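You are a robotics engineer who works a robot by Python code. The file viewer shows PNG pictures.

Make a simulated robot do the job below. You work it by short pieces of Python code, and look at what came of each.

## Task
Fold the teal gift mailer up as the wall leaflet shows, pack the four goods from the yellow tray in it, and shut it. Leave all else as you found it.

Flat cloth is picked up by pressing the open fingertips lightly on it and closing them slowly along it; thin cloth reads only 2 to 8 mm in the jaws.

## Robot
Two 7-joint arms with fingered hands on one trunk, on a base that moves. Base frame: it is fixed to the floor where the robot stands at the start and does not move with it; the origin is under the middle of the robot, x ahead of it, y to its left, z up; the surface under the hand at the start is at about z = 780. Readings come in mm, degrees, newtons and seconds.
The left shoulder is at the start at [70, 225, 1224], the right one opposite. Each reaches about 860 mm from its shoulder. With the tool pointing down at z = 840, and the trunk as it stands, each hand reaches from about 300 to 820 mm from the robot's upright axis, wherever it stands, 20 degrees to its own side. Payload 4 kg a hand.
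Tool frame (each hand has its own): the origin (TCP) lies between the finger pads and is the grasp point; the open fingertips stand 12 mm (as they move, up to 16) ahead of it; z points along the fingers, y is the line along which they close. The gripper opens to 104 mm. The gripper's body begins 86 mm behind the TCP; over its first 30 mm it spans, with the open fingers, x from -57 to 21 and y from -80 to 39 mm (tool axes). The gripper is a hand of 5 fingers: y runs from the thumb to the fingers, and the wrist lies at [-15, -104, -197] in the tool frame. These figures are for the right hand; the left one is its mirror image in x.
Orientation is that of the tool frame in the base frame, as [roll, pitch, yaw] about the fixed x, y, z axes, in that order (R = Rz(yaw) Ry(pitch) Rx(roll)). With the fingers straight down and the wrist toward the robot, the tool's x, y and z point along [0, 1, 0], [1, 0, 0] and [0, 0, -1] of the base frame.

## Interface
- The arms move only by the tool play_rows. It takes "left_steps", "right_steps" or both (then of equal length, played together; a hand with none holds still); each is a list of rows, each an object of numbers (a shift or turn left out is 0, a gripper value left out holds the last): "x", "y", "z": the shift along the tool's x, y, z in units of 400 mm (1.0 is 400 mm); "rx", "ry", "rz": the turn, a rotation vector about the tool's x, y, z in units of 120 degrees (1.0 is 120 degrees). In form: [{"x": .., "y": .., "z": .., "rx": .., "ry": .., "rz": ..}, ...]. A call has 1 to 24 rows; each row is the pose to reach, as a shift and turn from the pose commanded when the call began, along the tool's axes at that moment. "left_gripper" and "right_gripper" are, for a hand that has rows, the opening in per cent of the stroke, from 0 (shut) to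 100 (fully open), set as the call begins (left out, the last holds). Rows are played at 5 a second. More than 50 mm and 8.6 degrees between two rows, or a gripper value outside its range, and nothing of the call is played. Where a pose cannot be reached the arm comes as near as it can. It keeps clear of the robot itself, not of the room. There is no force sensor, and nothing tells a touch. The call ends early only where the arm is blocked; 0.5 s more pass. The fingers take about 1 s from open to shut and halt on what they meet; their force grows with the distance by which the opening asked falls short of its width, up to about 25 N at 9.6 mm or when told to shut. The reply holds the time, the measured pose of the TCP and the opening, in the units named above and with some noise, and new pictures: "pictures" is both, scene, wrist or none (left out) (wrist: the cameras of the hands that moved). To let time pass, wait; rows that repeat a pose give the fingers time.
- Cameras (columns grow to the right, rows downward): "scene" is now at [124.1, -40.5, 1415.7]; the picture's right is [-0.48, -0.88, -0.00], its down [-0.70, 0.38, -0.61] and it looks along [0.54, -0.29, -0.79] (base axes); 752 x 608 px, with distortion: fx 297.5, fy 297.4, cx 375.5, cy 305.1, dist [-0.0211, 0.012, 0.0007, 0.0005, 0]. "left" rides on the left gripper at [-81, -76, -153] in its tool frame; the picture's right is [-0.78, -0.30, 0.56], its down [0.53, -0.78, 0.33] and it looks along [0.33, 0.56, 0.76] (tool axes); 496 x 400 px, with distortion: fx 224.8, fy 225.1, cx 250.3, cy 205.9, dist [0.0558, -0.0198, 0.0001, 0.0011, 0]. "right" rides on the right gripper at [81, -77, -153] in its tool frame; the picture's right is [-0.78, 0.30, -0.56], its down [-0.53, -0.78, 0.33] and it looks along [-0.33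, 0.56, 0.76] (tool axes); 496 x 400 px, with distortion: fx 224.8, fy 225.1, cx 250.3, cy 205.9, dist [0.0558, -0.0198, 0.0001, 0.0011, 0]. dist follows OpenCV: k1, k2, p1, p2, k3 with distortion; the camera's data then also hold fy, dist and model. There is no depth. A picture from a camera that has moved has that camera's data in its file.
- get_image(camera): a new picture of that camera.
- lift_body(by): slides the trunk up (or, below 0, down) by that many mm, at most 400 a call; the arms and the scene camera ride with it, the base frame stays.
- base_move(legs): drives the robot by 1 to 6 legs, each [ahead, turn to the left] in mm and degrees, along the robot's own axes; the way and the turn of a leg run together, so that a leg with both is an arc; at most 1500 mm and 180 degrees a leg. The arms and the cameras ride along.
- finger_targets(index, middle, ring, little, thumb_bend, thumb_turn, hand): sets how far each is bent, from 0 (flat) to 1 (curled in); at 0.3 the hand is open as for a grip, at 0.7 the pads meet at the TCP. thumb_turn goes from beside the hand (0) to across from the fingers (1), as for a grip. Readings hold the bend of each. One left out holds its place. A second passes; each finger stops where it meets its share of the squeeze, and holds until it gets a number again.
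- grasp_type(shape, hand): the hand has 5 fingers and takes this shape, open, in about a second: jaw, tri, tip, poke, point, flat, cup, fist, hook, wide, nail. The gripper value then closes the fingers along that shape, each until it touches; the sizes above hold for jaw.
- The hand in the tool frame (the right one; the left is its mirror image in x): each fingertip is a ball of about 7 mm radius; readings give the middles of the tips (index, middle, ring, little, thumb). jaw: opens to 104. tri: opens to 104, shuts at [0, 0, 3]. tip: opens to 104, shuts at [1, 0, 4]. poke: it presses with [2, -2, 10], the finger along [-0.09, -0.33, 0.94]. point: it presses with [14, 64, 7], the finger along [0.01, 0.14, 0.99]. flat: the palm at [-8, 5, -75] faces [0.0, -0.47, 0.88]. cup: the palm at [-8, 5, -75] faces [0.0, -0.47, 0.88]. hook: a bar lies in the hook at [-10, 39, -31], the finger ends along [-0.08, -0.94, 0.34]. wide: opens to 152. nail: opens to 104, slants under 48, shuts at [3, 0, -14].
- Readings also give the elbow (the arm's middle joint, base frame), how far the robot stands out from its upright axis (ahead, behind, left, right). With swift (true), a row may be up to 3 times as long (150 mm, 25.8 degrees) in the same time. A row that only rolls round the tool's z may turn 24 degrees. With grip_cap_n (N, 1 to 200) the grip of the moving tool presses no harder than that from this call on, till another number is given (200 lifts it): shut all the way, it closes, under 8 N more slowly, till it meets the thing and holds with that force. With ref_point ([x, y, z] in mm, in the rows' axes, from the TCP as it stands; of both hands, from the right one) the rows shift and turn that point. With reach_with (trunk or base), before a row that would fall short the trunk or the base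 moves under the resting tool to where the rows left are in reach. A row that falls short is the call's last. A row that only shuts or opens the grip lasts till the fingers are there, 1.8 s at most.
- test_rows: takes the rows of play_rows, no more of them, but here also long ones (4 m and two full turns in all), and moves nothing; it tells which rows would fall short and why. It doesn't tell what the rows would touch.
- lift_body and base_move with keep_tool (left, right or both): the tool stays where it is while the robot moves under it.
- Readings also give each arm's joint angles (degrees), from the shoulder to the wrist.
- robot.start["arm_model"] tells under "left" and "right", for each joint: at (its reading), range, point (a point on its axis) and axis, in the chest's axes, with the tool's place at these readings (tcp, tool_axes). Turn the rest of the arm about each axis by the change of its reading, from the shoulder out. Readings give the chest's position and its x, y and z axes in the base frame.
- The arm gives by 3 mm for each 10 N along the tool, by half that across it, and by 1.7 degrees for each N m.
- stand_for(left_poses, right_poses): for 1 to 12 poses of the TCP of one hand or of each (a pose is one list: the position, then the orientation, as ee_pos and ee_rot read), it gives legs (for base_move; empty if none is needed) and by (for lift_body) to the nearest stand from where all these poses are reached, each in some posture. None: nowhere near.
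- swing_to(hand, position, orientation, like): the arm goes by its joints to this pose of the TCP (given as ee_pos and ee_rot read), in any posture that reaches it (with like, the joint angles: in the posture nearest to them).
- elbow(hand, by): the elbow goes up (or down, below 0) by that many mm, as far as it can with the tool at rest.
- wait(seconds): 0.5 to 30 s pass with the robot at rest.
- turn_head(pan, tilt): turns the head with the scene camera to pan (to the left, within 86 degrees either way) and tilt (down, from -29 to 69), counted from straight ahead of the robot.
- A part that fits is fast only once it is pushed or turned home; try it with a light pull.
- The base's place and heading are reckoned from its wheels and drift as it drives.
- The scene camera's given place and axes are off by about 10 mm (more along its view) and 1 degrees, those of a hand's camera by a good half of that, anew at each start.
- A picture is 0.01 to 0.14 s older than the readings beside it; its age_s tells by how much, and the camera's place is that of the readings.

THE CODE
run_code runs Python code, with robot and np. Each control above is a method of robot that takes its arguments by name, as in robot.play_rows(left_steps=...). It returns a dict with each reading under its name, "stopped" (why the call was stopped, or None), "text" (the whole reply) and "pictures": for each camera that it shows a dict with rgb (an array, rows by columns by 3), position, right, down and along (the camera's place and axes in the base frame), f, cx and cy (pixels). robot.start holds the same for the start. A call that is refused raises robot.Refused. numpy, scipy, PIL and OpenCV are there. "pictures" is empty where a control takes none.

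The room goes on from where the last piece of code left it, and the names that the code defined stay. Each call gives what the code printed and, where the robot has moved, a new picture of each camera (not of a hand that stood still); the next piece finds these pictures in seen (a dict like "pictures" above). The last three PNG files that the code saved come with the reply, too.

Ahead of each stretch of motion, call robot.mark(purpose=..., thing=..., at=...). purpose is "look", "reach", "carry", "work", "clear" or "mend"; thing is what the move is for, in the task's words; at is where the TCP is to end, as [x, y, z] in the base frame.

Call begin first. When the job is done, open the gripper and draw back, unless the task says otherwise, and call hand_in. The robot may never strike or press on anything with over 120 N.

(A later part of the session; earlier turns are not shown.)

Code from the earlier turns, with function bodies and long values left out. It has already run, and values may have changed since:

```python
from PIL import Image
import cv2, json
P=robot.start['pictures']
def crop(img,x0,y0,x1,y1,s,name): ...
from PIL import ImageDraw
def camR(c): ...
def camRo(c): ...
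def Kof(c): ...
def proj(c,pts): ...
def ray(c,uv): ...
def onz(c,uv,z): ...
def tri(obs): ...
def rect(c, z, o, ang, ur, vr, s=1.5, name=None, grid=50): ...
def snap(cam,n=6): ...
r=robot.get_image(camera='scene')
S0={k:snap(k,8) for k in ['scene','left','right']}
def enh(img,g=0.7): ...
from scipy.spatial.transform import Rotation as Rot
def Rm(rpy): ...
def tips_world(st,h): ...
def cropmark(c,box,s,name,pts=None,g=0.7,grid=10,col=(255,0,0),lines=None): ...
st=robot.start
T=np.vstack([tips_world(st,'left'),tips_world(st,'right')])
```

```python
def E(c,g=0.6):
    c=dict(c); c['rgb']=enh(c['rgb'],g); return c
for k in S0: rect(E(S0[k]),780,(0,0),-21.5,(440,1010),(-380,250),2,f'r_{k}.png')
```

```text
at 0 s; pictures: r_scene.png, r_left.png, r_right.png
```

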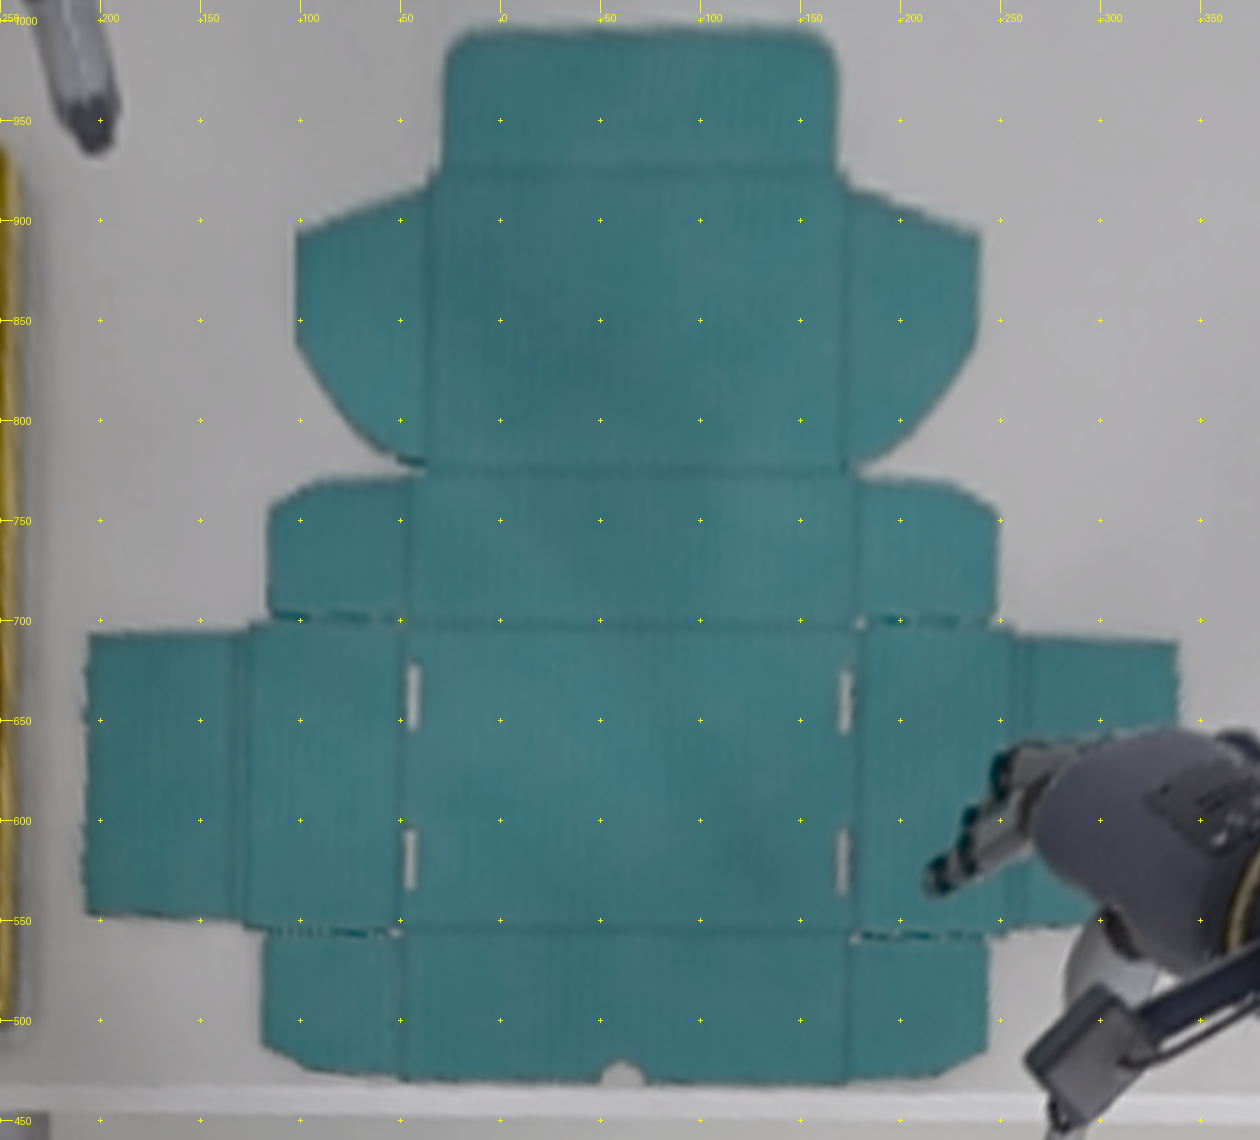

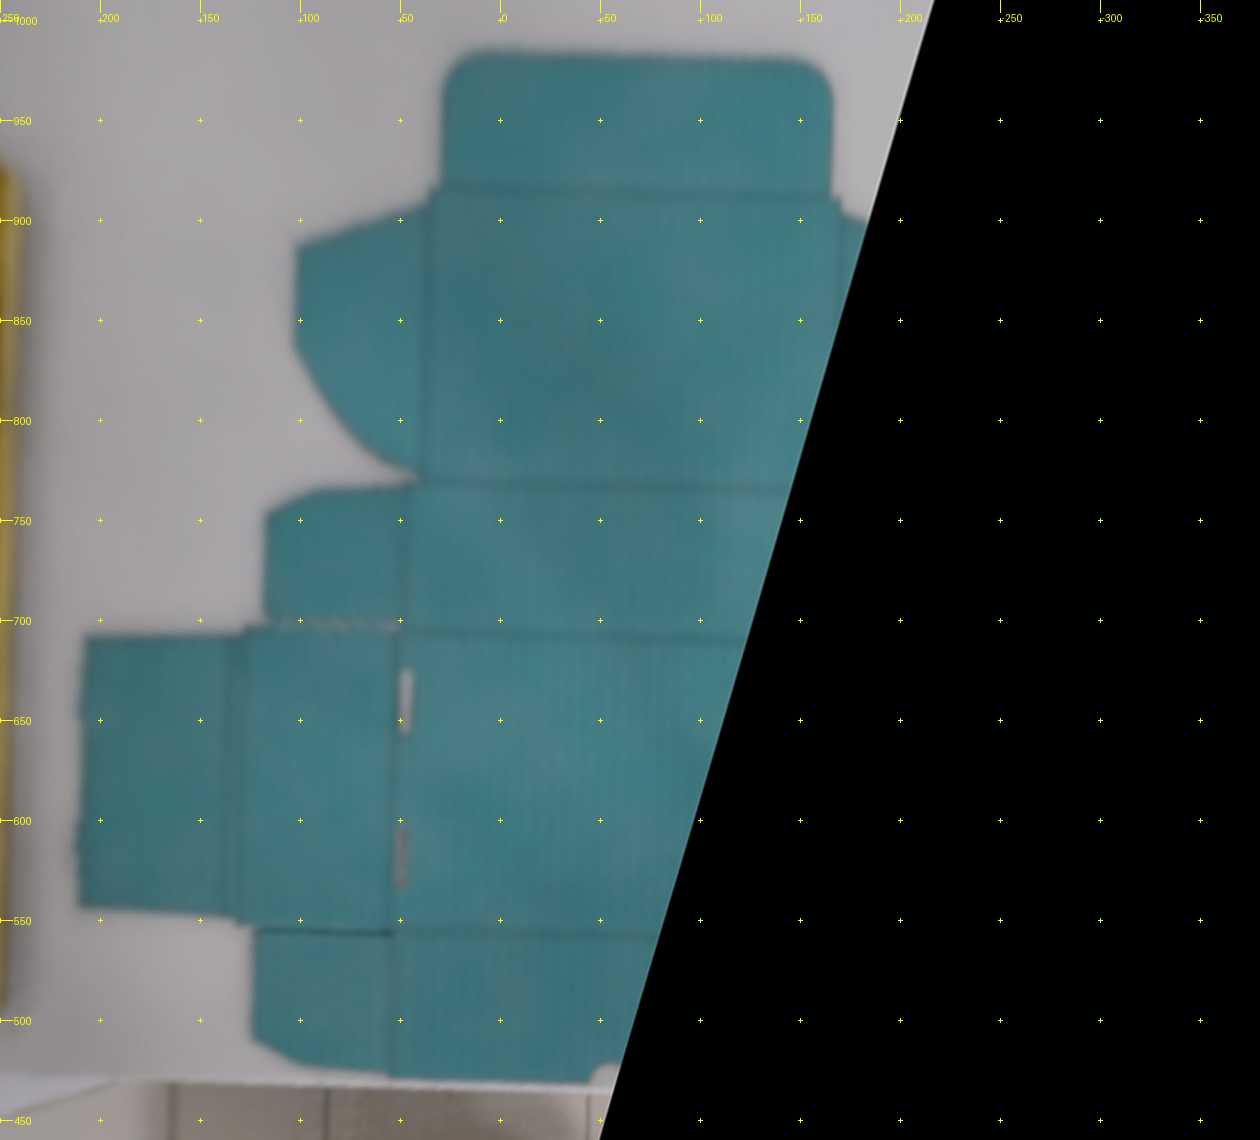

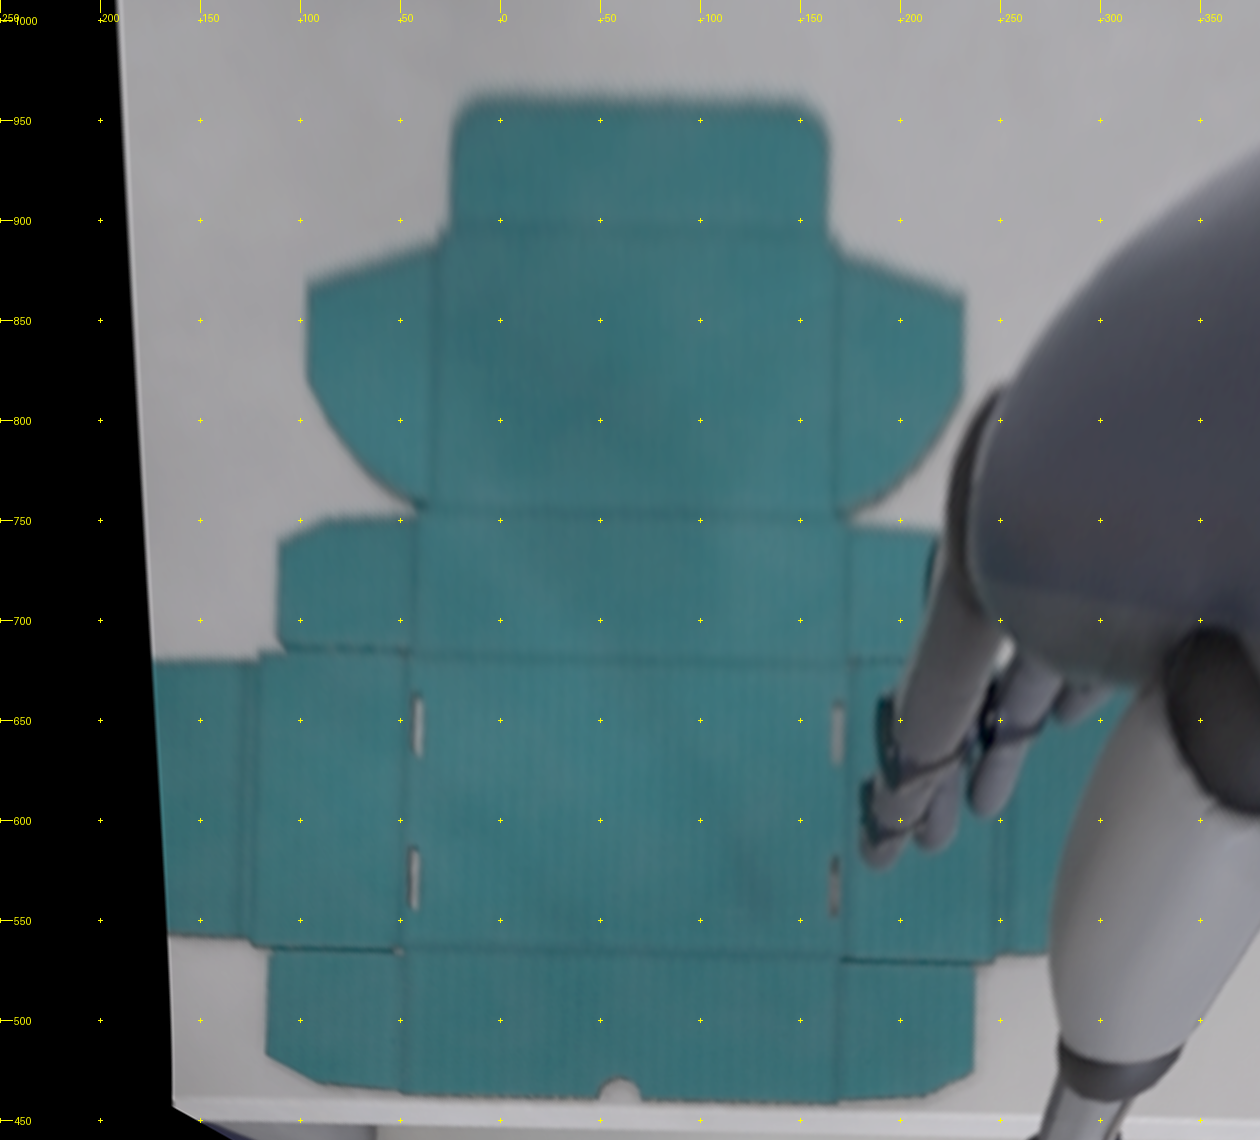

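```python
from scipy.optimize import least_squares
def rp2w(col,row,ang=-21.5,ur=(440,1010),vr=(-380,250),s=2,z=780):
    a=np.array([np.cos(np.radians(ang)),np.sin(np.radians(ang)),0]); b=np.array([-a[1],a[0],0])
    return (ur[1]-row/s)*a+(vr[1]-col/s)*b+np.array([0,0,z])
F={'sBL':((413,697),(406,701),(418,725)),'sFL':((410,859),(401,858),(414,878)),'sBR':((845,701),None,(838,734)),'sFR':((842,862),None,(835,887)),
'dL':((296,234),(297,246),(307,283)),'dR':((980,234),None,(965,294)),'eFL':((262,1045),(252,1039),(266,1054)),'eFR':((988,1050),None,(974,1072)),
'eBL':((268,508),(265,514),(278,542)),'notch':((622,1061),(610,1063),(620,1079)),'iLB':((89,633),(84,635),None),'iLF':((87,914),(79,906),None),
'lidL':((430,173),(430,187),(439,228)),'lidR':((847,173),(840,199),(838,234)),'fwL':((399,1079),(390,1076),(401,1094)),'fwR':((847,1085),None,(838,1103))}
cams=['scene','left','right']
obs=[]
for n,v in F.items():
    for k,p in zip(cams,v):
        if p: obs.append((n,k,proj(S0[k],rp2w(*p))[0]))
TL=tips_world(st,'left'); TR=tips_world(st,'right')
tipobs=[('right',TR[0],(259.5,196),1.5),('right',TR[1],(272.5,205),1.2),('right',TR[2],(287,212),1.2),('right',TR[4],(222,327.5),2),
('left',TL[0],(239,192),2),('left',TL[1],(225,198.5),1.2),('left',TL[2],(210.5,205),1.2),('left',TL[4],(276,322),2),
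('scene',TL[4],(286.3,231),1.2),('scene',TL[2],(247.5,196),1),('scene',TL[1],(258.5,196),1),('scene',TR[0],(440.5,312.5),1),('scene',TR[4],(480,355),1.2)]
def corr(c,d):
    c=dict(c); R=camRo(c)
    c['position']=np.asarray(c['position'])+np.asarray(d[:3])@R
    R2=Rot.from_rotvec(np.radians(d[3:6])).as_matrix()@R
    c['right'],c['down'],c['along']=R2
    return c
names=list(F)
def res(x):
    D={k:x[6*i:6*i+6] for i,k in enumerate(cams)}; z=x[18]; pts={n:np.r_[x[19+2*i:21+2*i],z] for i,n in enumerate(names)}
    C={k:corr(S0[k],D[k]) for k in cams}
    r=[]
    for n,k,uv in obs: r+=list((proj(C[k],pts[n])[0]-uv)/0.5)
    for k,p,uv,s in tipobs: r+=list((proj(C[k],p)[0]-uv)/s)
    r+=list(D['scene']/np.array([6,6,10,.6,.6,.6]))+list(D['left']/np.array([3,3,5,.35,.35,.35]))+list(D['right']/np.array([3,3,5,.35,.35,.35]))
    r.append((z-782)/5)
    return np.array(r)
x0=np.r_[np.zeros(18),782,np.concatenate([rp2w(*F[n][0])[:2] for n in names])]
sol=least_squares(res,x0); x=sol.x
np.set_printoptions(precision=2,suppress=True,linewidth=150)
cov=np.linalg.inv(sol.jac.T@sol.jac); sd=np.sqrt(np.diag(cov))
print(sol.cost,x[:18].reshape(3,6),x[18],sd[:19])
print(sol.fun[2*len(obs):])
DC={k:x[6*i:6*i+6] for i,k in enumerate(cams)}
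for i,n in enumerate(names): print(n,x[19+2*i:21+2*i],sd[19+2*i:21+2*i])
```

```text
10.874193554361787 [[-1.22 -3.98  4.14  0.68  0.1  -0.63]
 [ 0.55  1.55 -0.77  0.26 -0.06  0.1 ]
 [ 1.16 -3.35 -2.53  0.03 -0.27 -0.05]] 779.0042755916942 [2.55 2.32 1.54 0.2  0.21 0.15 1.11 1.1  1.6  0.23 0.21 0.17 0.88 0.94 1.53 0.17 0.17 0.16 2.28]
[ 0.13 -0.61  0.09 -0.45  0.35  0.46 -0.05 -0.15 -0.48 -0.89  0.96  0.82  0.12  0.09 -0.52 -0.17 -0.3   0.26 -0.03 -0.39  0.04 -0.33  0.25  0.96
 -0.15  0.05 -0.2  -0.66  0.41  1.13  0.17 -1.05  0.18  0.52 -0.15  0.73 -0.16  0.29  0.39 -1.12 -0.51  0.07 -0.77 -0.15 -0.6 ]
sBL [ 627.45 -197.83] [2.15 1.14]
sFL [ 555.12 -167.1 ] [1.8  1.03]
sBR [ 544.39 -395.37] [2.19 1.73]
sFR [ 471.93 -364.96] [1.78 1.51]
dL [ 859.16 -228.93] [3.62 1.67]
dR [ 730.85 -540.01] [3.56 2.86]
eFL [498.36 -64.66] [1.59 1.15]
eFR [ 358.17 -396.34] [1.32 1.64]
eBL [ 740.42 -165.97] [2.76 1.36]
notch [ 421.5  -227.03] [1.36 0.97]
iLB [717.07 -60.11] [2.65 1.56]
iLF [590.99  -7.79] [2.   1.44]
lidL [ 861.92 -301.8 ] [3.72 1.83]
lidR [ 782.67 -490.83] [3.39 2.54]
fwL [ 455.2  -121.05] [1.44 0.99]
fwR [ 368.86 -325.88] [1.27 1.27]
at 0 s; pictures: none, as the robot has not moved
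```

```python
C0={k:corr(S0[k],DC[k]) for k in cams}
rect(E(C0['scene']),779,(549.7,-281.3),-22.8,(-190,480),(-480,470),1.5,'r_scene.png')
rect(E(C0['right']),779,(549.7,-281.3),-22.8,(-170,380),(-220,230),2.4,'r_right.png',grid=20)
rect(E(C0['left']),779,(549.7,-281.3),-22.8,(-170,380),(-100,480),2.2,'r_left.png',grid=20)
```

```text
at 0 s; pictures: r_scene.png, r_right.png, r_left.png
```

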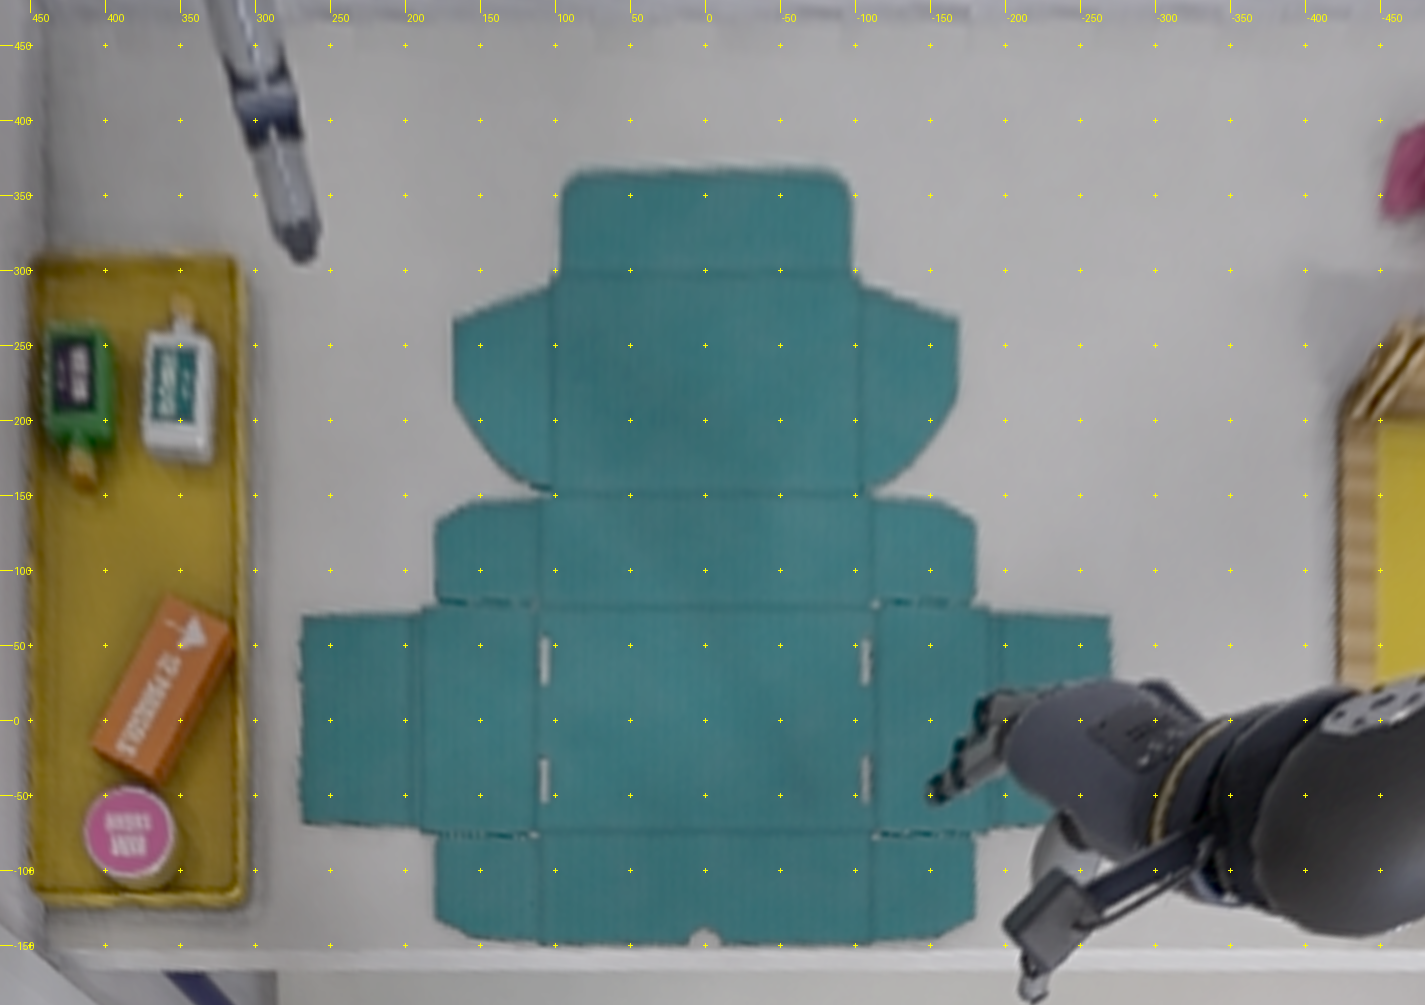

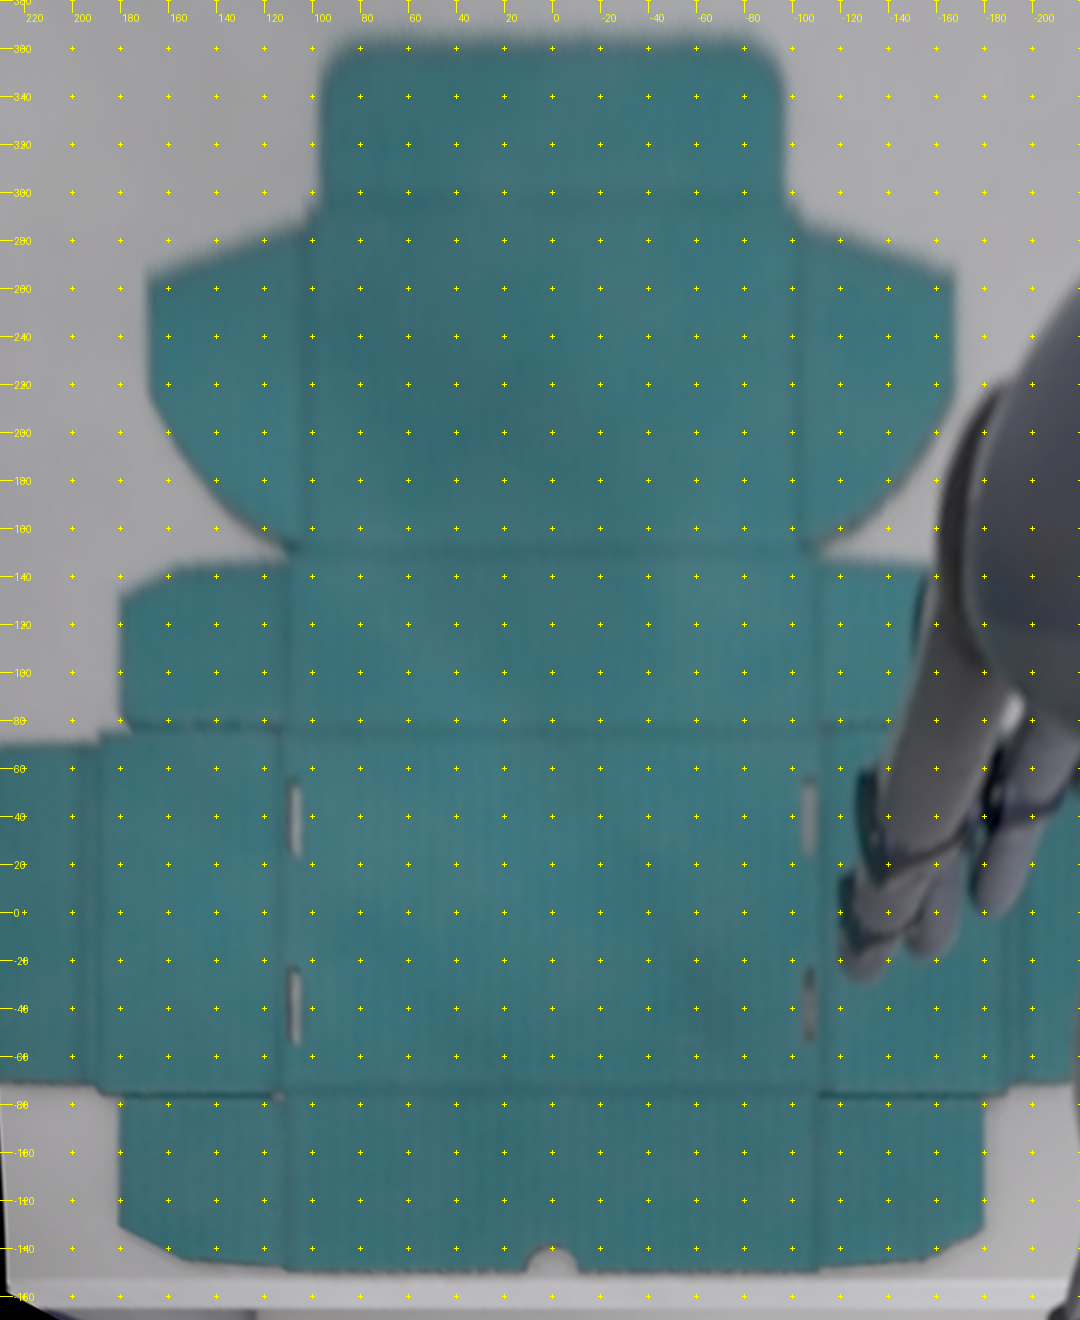

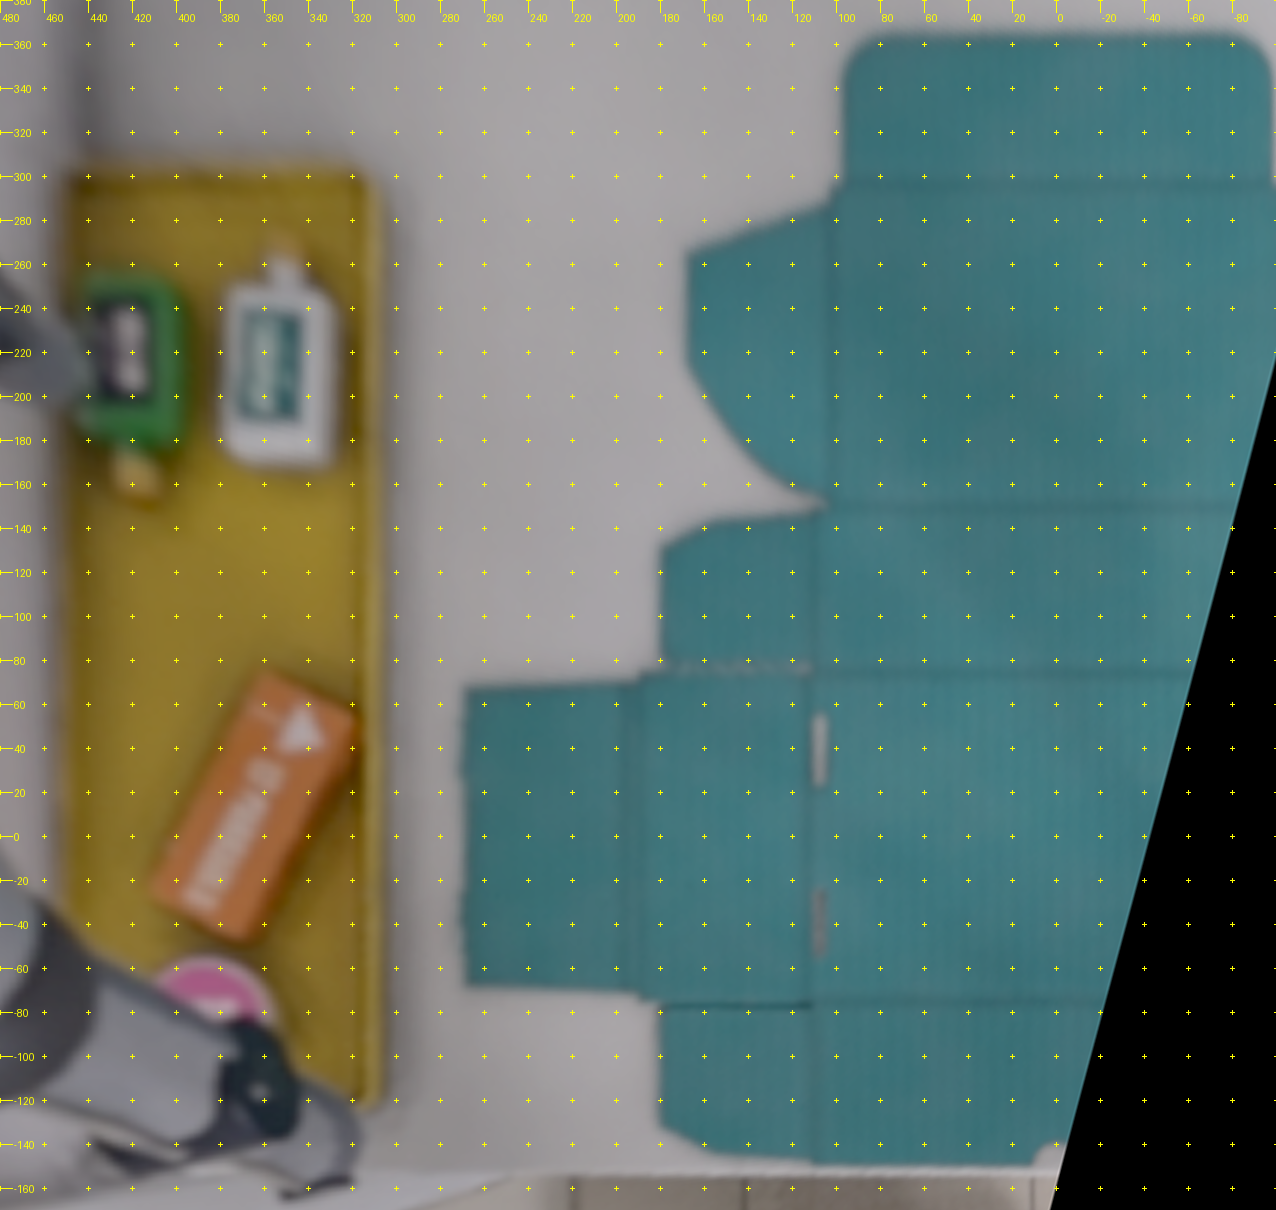

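```python
TA=np.radians(-22.8); TO=np.array([549.7,-281.3,0.])
RT=Rot.from_euler('z',TA).as_matrix()   # table frame -> base frame
def W(p): return np.asarray(p,float)@RT.T+TO
def Tb(p): return (np.asarray(p,float)-TO)@RT
def rectplane(c,o,u,v,nu,nv,s):
    U,V=np.meshgrid(np.arange(0,nu,1/s),np.arange(0,nv,1/s))
    pts=W(np.asarray(o)+U.reshape(-1,1)*np.asarray(u)+V.reshape(-1,1)*np.asarray(v))
    uv=proj(c,pts).astype(np.float32).reshape(*U.shape,2)
    return Image.fromarray(cv2.remap(np.asarray(c['rgb']),uv[...,0],uv[...,1],cv2.INTER_CUBIC))
p,e=tri([(C0['scene'],(306,189.5)),(C0['left'],(220+316/3.5,251/3.5))]); print(Tb(p),e)
p,e=tri([(C0['scene'],(424.5,182)),(C0['right'],(290+548/6,785/6))]); print(Tb(p),e)
for k in cams: rectplane(E(C0[k],0.8),(470,200,1200),(0,-1,0),(0,0,-1),450,400,3).save(f'r_{k}.png')
```

```text
[486.62 200.07 832.74] [0.8423418588665765, 1.078738397228138]
[ 485.73 -218.28  832.5 ] [0.16938745550732276, 0.206614944304923]
at 0 s; pictures: r_scene.png, r_left.png, r_right.png
```

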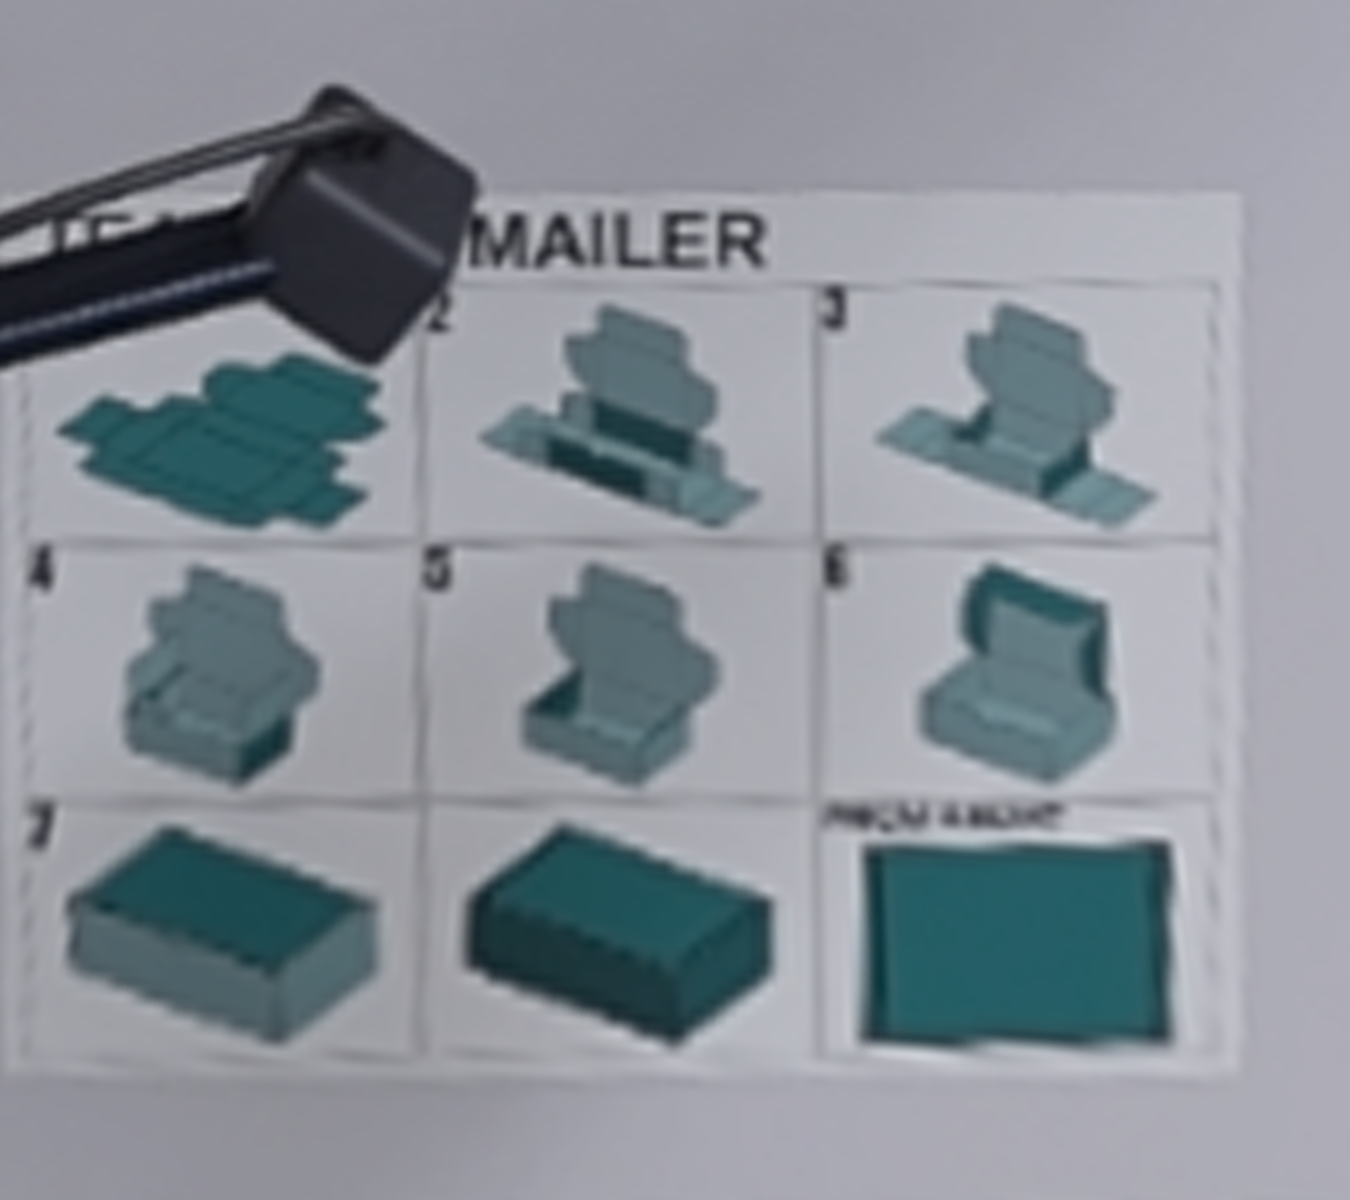

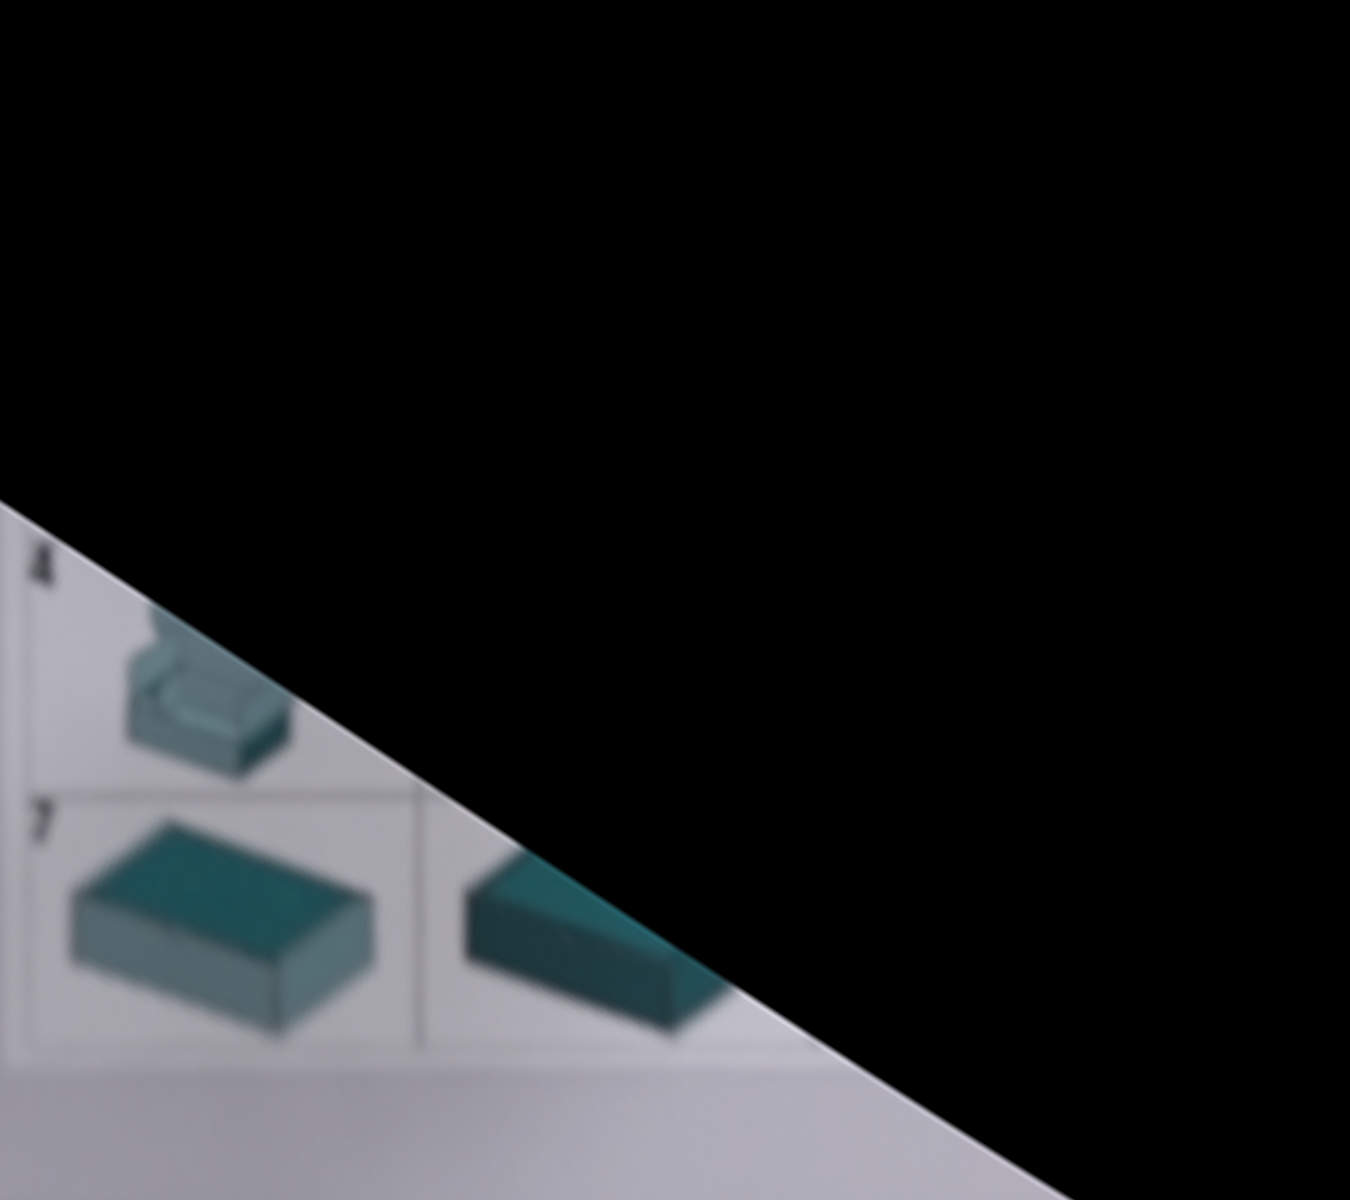

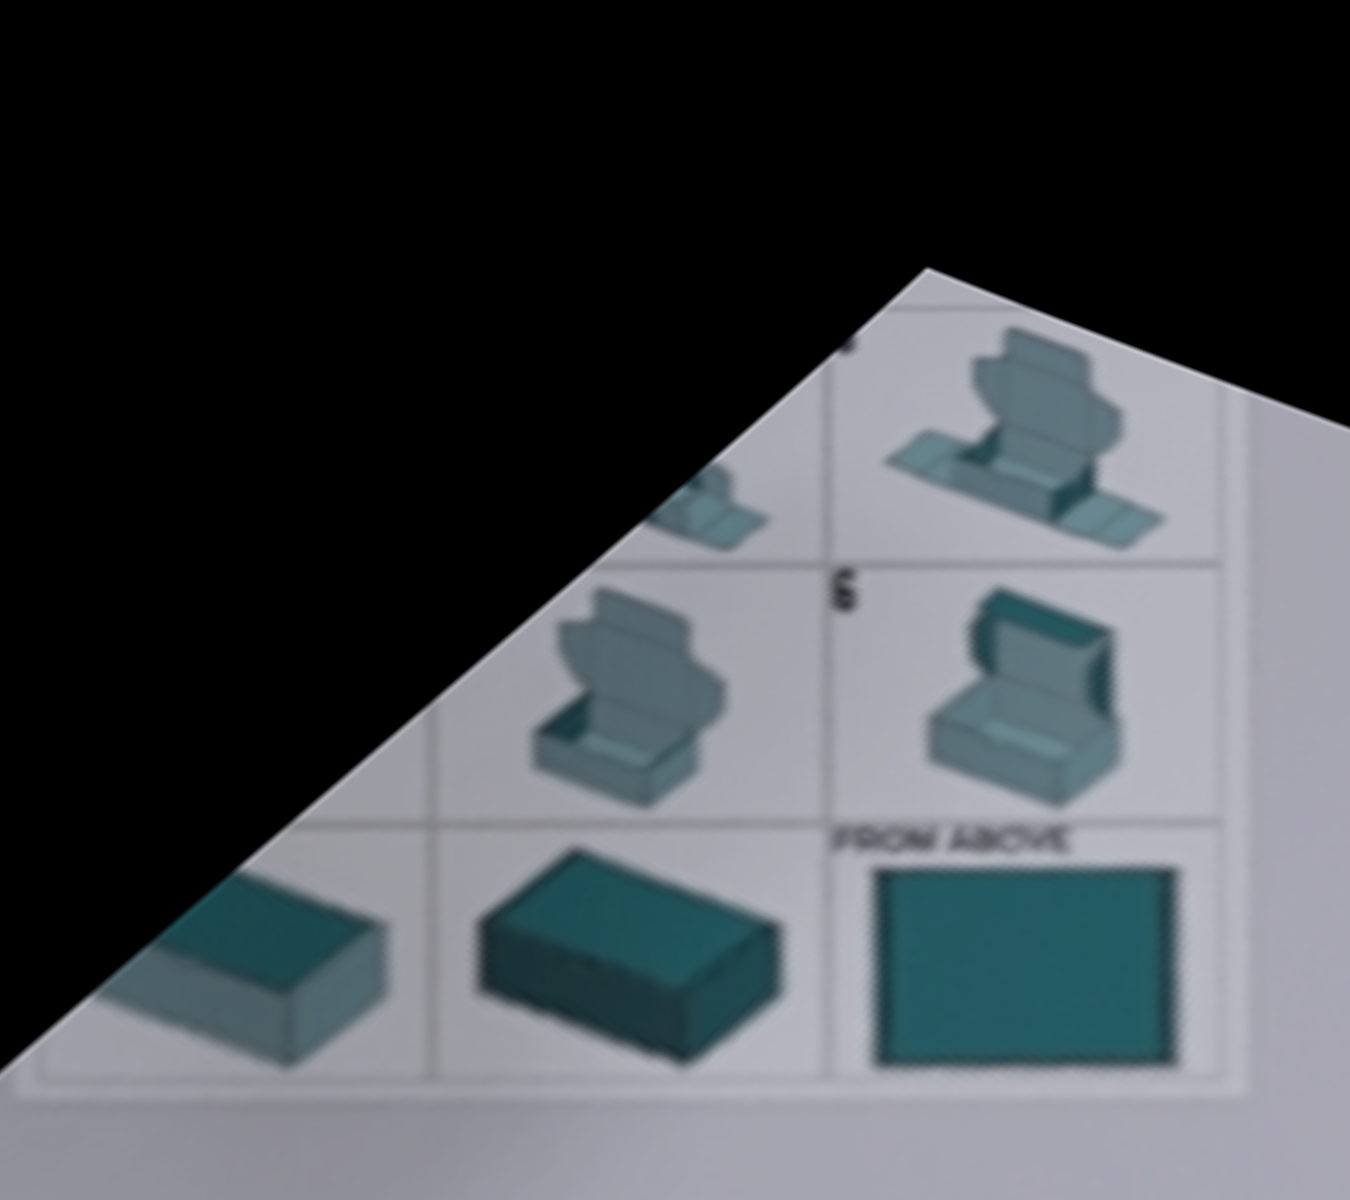

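```python
for n in names:
    o=[(C0[k],uv) for nn,k,uv in obs if nn==n]
    p,e=tri(o); print(n,Tb(p),np.round(e,2))
cropmark(S0['right'],(200,285,270,350),14,'a.png',g=0.55,grid=0)
cropmark(S0['scene'],(215,20,355,245),5,'b.png',g=0.5,grid=0)
cropmark(S0['scene'],(425,260,620,375),7,'c.png',g=0.5,grid=0)
import time
```

```text
sBL [ 39.43 107.12 778.85] [0.08 0.14 0.09]
sFL [-39.19 107.55 778.34] [0.18 0.17 0.33]
sBR [  40.18 -107.23  778.05] [0.1  0.15]
sFR [ -38.84 -107.22  778.19] [0.17 0.28]
dL [264.38 167.94 779.69] [0.18 0.18 0.27]
dR [ 266.29 -168.2   779.68] [0.13 0.17]
eFL [-131.72  179.86  779.01] [0.39 0.08 0.9 ]
eFR [-133.63 -179.27  782.21] [0.07 0.14]
eBL [130.78 180.04 779.56] [0.14 0.11 0.15]
notch [-139.08    0.38  778.69] [0.14 0.09 0.22]
iLB [ 66.61 267.41 782.87] [0.06 0.06]
iLF [-67.45 268.74 777.07] [0.07 0.08]
lidL [296.53 102.3  778.34] [0.06 0.12 0.12]
lidR [ 294.9  -102.54  780.11] [0.11 0.08 0.16]
fwL [-148.95  111.01  778.84] [0.11 0.41 0.64]
fwR [-149.4  -111.2   778.82] [0.04 0.08]
at 0 s; pictures: a.png, b.png, c.png
```

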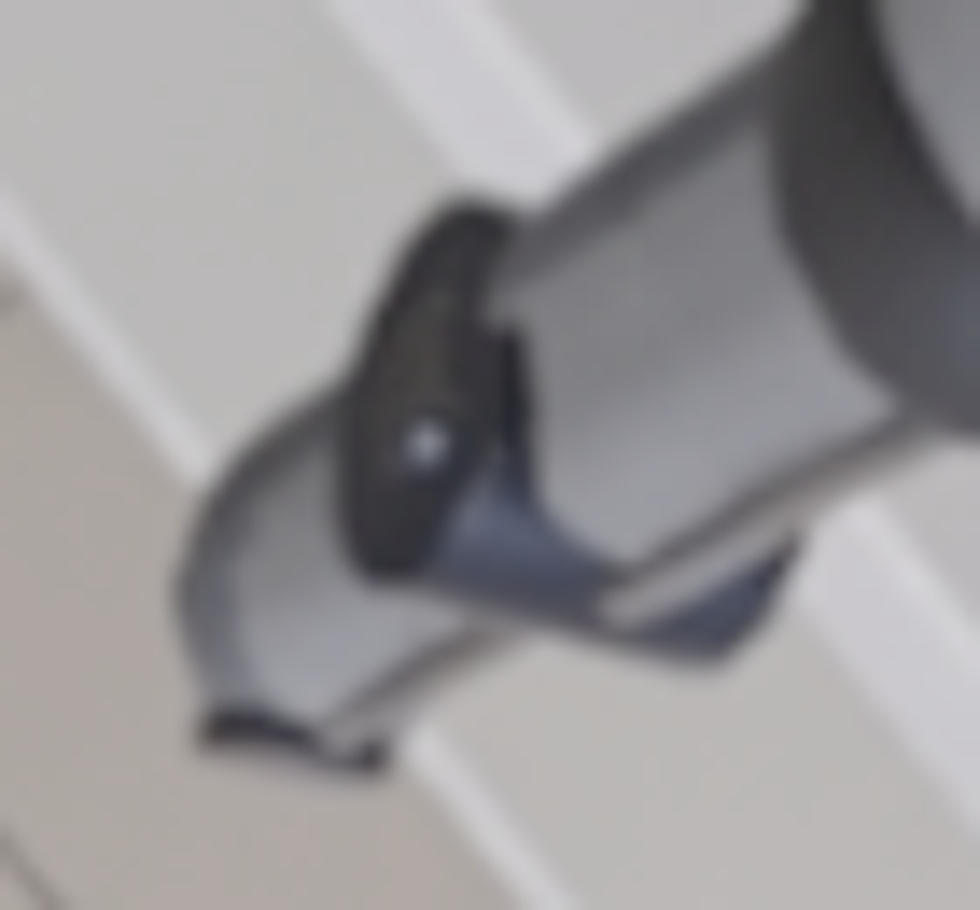

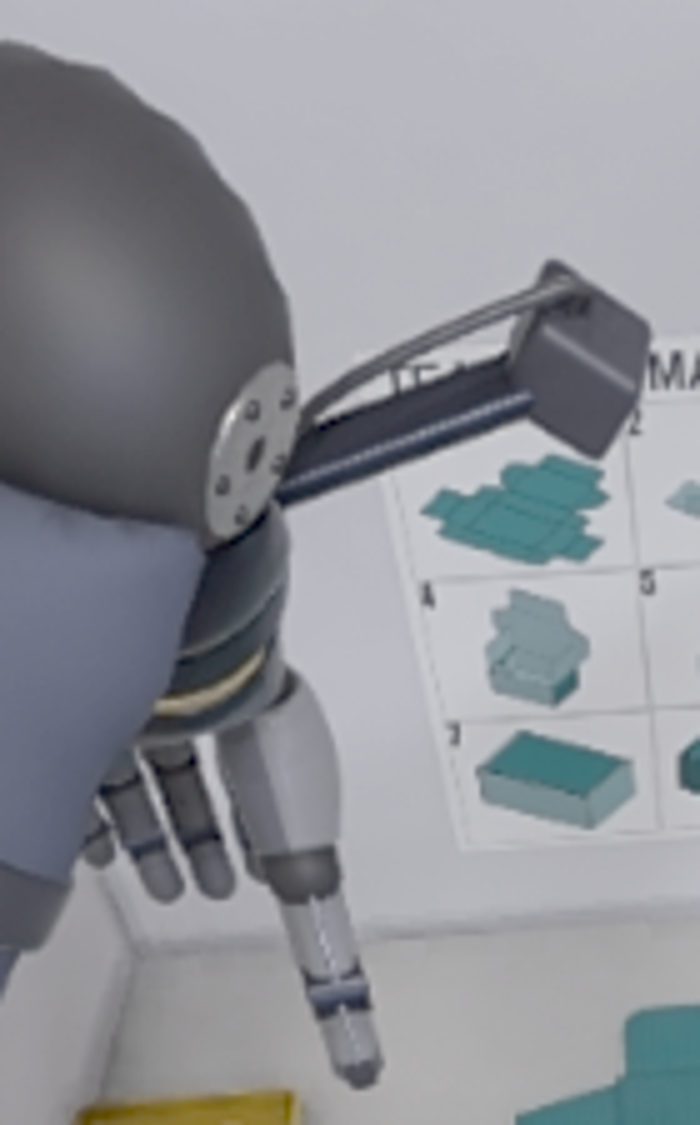

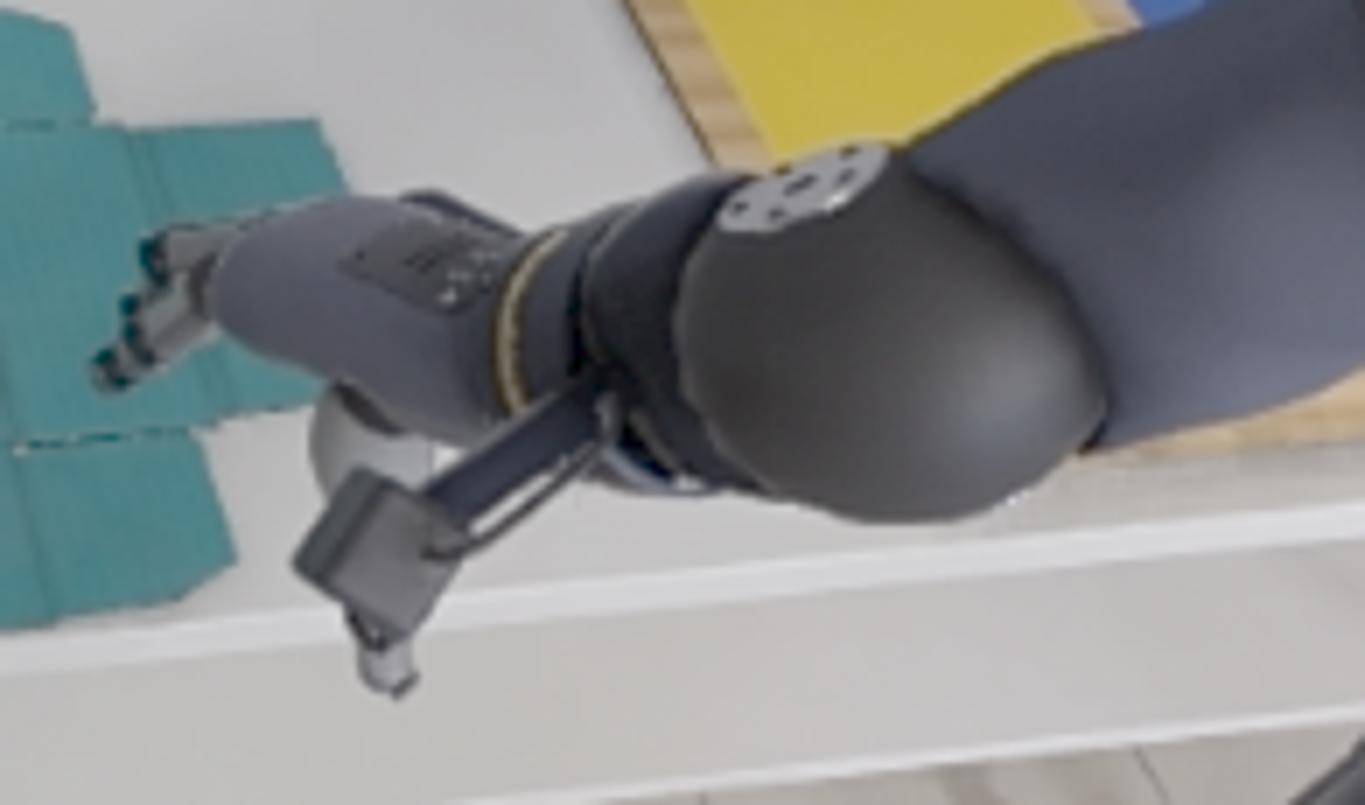

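```python
AM=robot.start['arm_model']
def rotv(ax,th):
    K=np.array([[0,-ax[2],ax[1]],[ax[2],0,-ax[0]],[-ax[1],ax[0],0]])
    return np.eye(3)+np.sin(th)*K+(1-np.cos(th))*K@K
class Arm:
    def __init__(s,h):
        m=AM[h]; s.h=h; s.q0=np.array(m['at']); s.rng=np.array(m['range']); s.pt=np.array(m['point']); 
        s.ax=np.array(m['axis']); s.ax/=np.linalg.norm(s.ax,axis=1,keepdims=True)
        s.tcp=np.array(m['tcp']); U,_,V=np.linalg.svd(np.array(m['tool_axes']).T); s.R=U@V
    def fk(s,q):
        R=np.eye(3); t=np.zeros(3); P=[];A=[]
        for i in range(7):
            P.append(R@s.pt[i]+t); A.append(R@s.ax[i])
            Ri=rotv(s.ax[i],np.radians(q[i]-s.q0[i])); ti=s.pt[i]-Ri@s.pt[i]
            t=R@ti+t; R=R@Ri
        return R@s.tcp+t,R@s.R,np.array(P),np.array(A)
    def ik(s,p,R,q,it=60,null=None):
        q=np.array(q,float)
        for k in range(it):
            pp,RR,P,A=s.fk(q)
            e=np.r_[(p-pp),200*Rot.from_matrix(R@RR.T).as_rotvec()]
            if np.abs(e).max()<0.05 and (null is None or k>it-10): break
            J=np.vstack([np.cross(A,pp-P).T,200*A.T])
            Jp=J.T@np.linalg.inv(J@J.T+25*np.eye(6))
            dq=Jp@e
            if null is not None and k<it-10: dq+=(np.eye(7)-Jp@J)@null(q)
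            m=np.abs(dq).max()
            if m>0.3: dq*=0.3/m
            q=np.clip(q+np.degrees(dq),s.rng[:,0]+1,s.rng[:,1]-1)
        pp,RR,P,A=s.fk(q)
        return q,np.linalg.norm(p-pp)+200*np.linalg.norm(Rot.from_matrix(R@RR.T).as_rotvec())
ARM={h:Arm(h) for h in ['left','right']}
for h in ARM:
    p,R,Pj,A=ARM[h].fk(np.zeros(7)); print(h,p,'\n',R,'\n',Pj,'\n',A)
    p,R,Pj,A=ARM[h].fk(ARM[h].q0); print((Pj[5]-p)@R,(Pj[6]-p)@R,A[6]@R)
# heights of things around
for nm,o in [('tin',[(C0['scene'],(229.3,341.7)),(C0['left'],(258.3,288.5))]),('penA',[(C0['scene'],(250,292.5)),(C0['left'],(268.5,228))]),('penB',[(C0['scene'],(263,297)),(C0['left'],(282.5,235))]),('penC',[(C0['scene'],(224,323)),(C0['left'],(250,268))]),('trayc',[(C0['scene'],(273,238)),(C0['left'],(283.5,152))])]:
    p,e=tri(o); print(nm,Tb(p),e)
cropmark(S0['scene'],(480,60,752,340),4.5,'a.png',g=0.7,grid=0)
cropmark(S0['scene'],(0,200,330,608),3,'b.png',g=0.7,grid=0)
```

```text
left [  34.81  210.18 -860.37] 
 [[ 0.   0.8 -0.6]
 [ 1.  -0.  -0. ]
 [-0.  -0.6 -0.8]] 
 [[  69.8   155.3     0.  ]
 [  69.81  225.3    -0.01]
 [  69.88  225.28  -99.  ]
 [  89.89  225.24 -329.98]
 [  69.91  225.23 -429.27]
 [  69.95  225.2  -639.98]
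 [  69.99  225.2  -694.96]] 
 [[ 0. -1.  0.]
 [ 1.  0.  0.]
 [-0.  0.  1.]
 [-0. -1.  0.]
 [-0.  0.  1.]
 [-0. -1.  0.]
 [-0.  0.  1.]]
[  15.01 -104.5  -197.2 ] [  15.01  -71.4  -153.3 ] [ 0.  -0.6 -0.8]
right [  34.6  -209.89 -860.34] 
 [[ 0.   0.8 -0.6]
 [ 1.  -0.  -0. ]
 [-0.  -0.6 -0.8]] 
 [[  69.8  -154.7     0.1 ]
 [  69.8  -224.7     0.1 ]
 [  69.81 -224.77  -98.94]
 [  89.86 -224.77 -329.95]
 [  69.83 -224.79 -429.17]
 [  69.85 -224.83 -639.96]
 [  69.86 -224.85 -694.94]] 
 [[ 0. -1.  0.]
 [-1. -0. -0.]
 [ 0. -0. -1.]
 [ 0. -1.  0.]
 [ 0. -0. -1.]
 [-0. -1.  0.]
 [ 0. -0. -1.]]
[ -15.01 -104.46 -197.22] [ -15.01  -71.37 -153.31] [0.  0.6 0.8]
tin [-75.19 383.39 781.28] [0.651510671514499, 0.6129290895272957]
penA [ 71.33 350.28 790.08] [0.2975453858838228, 0.2938266484019825]
penB [ 46.96 309.85 794.26] [0.08833497367848853, 0.09280867616316364]
penC [-28.19 399.03 796.96] [0.6661993553357068, 0.6137194172776486]
trayc [291.88 306.27 789.32] [1.044232112518446, 1.0986437534278823]
at 0 s; pictures: a.png, b.png
```

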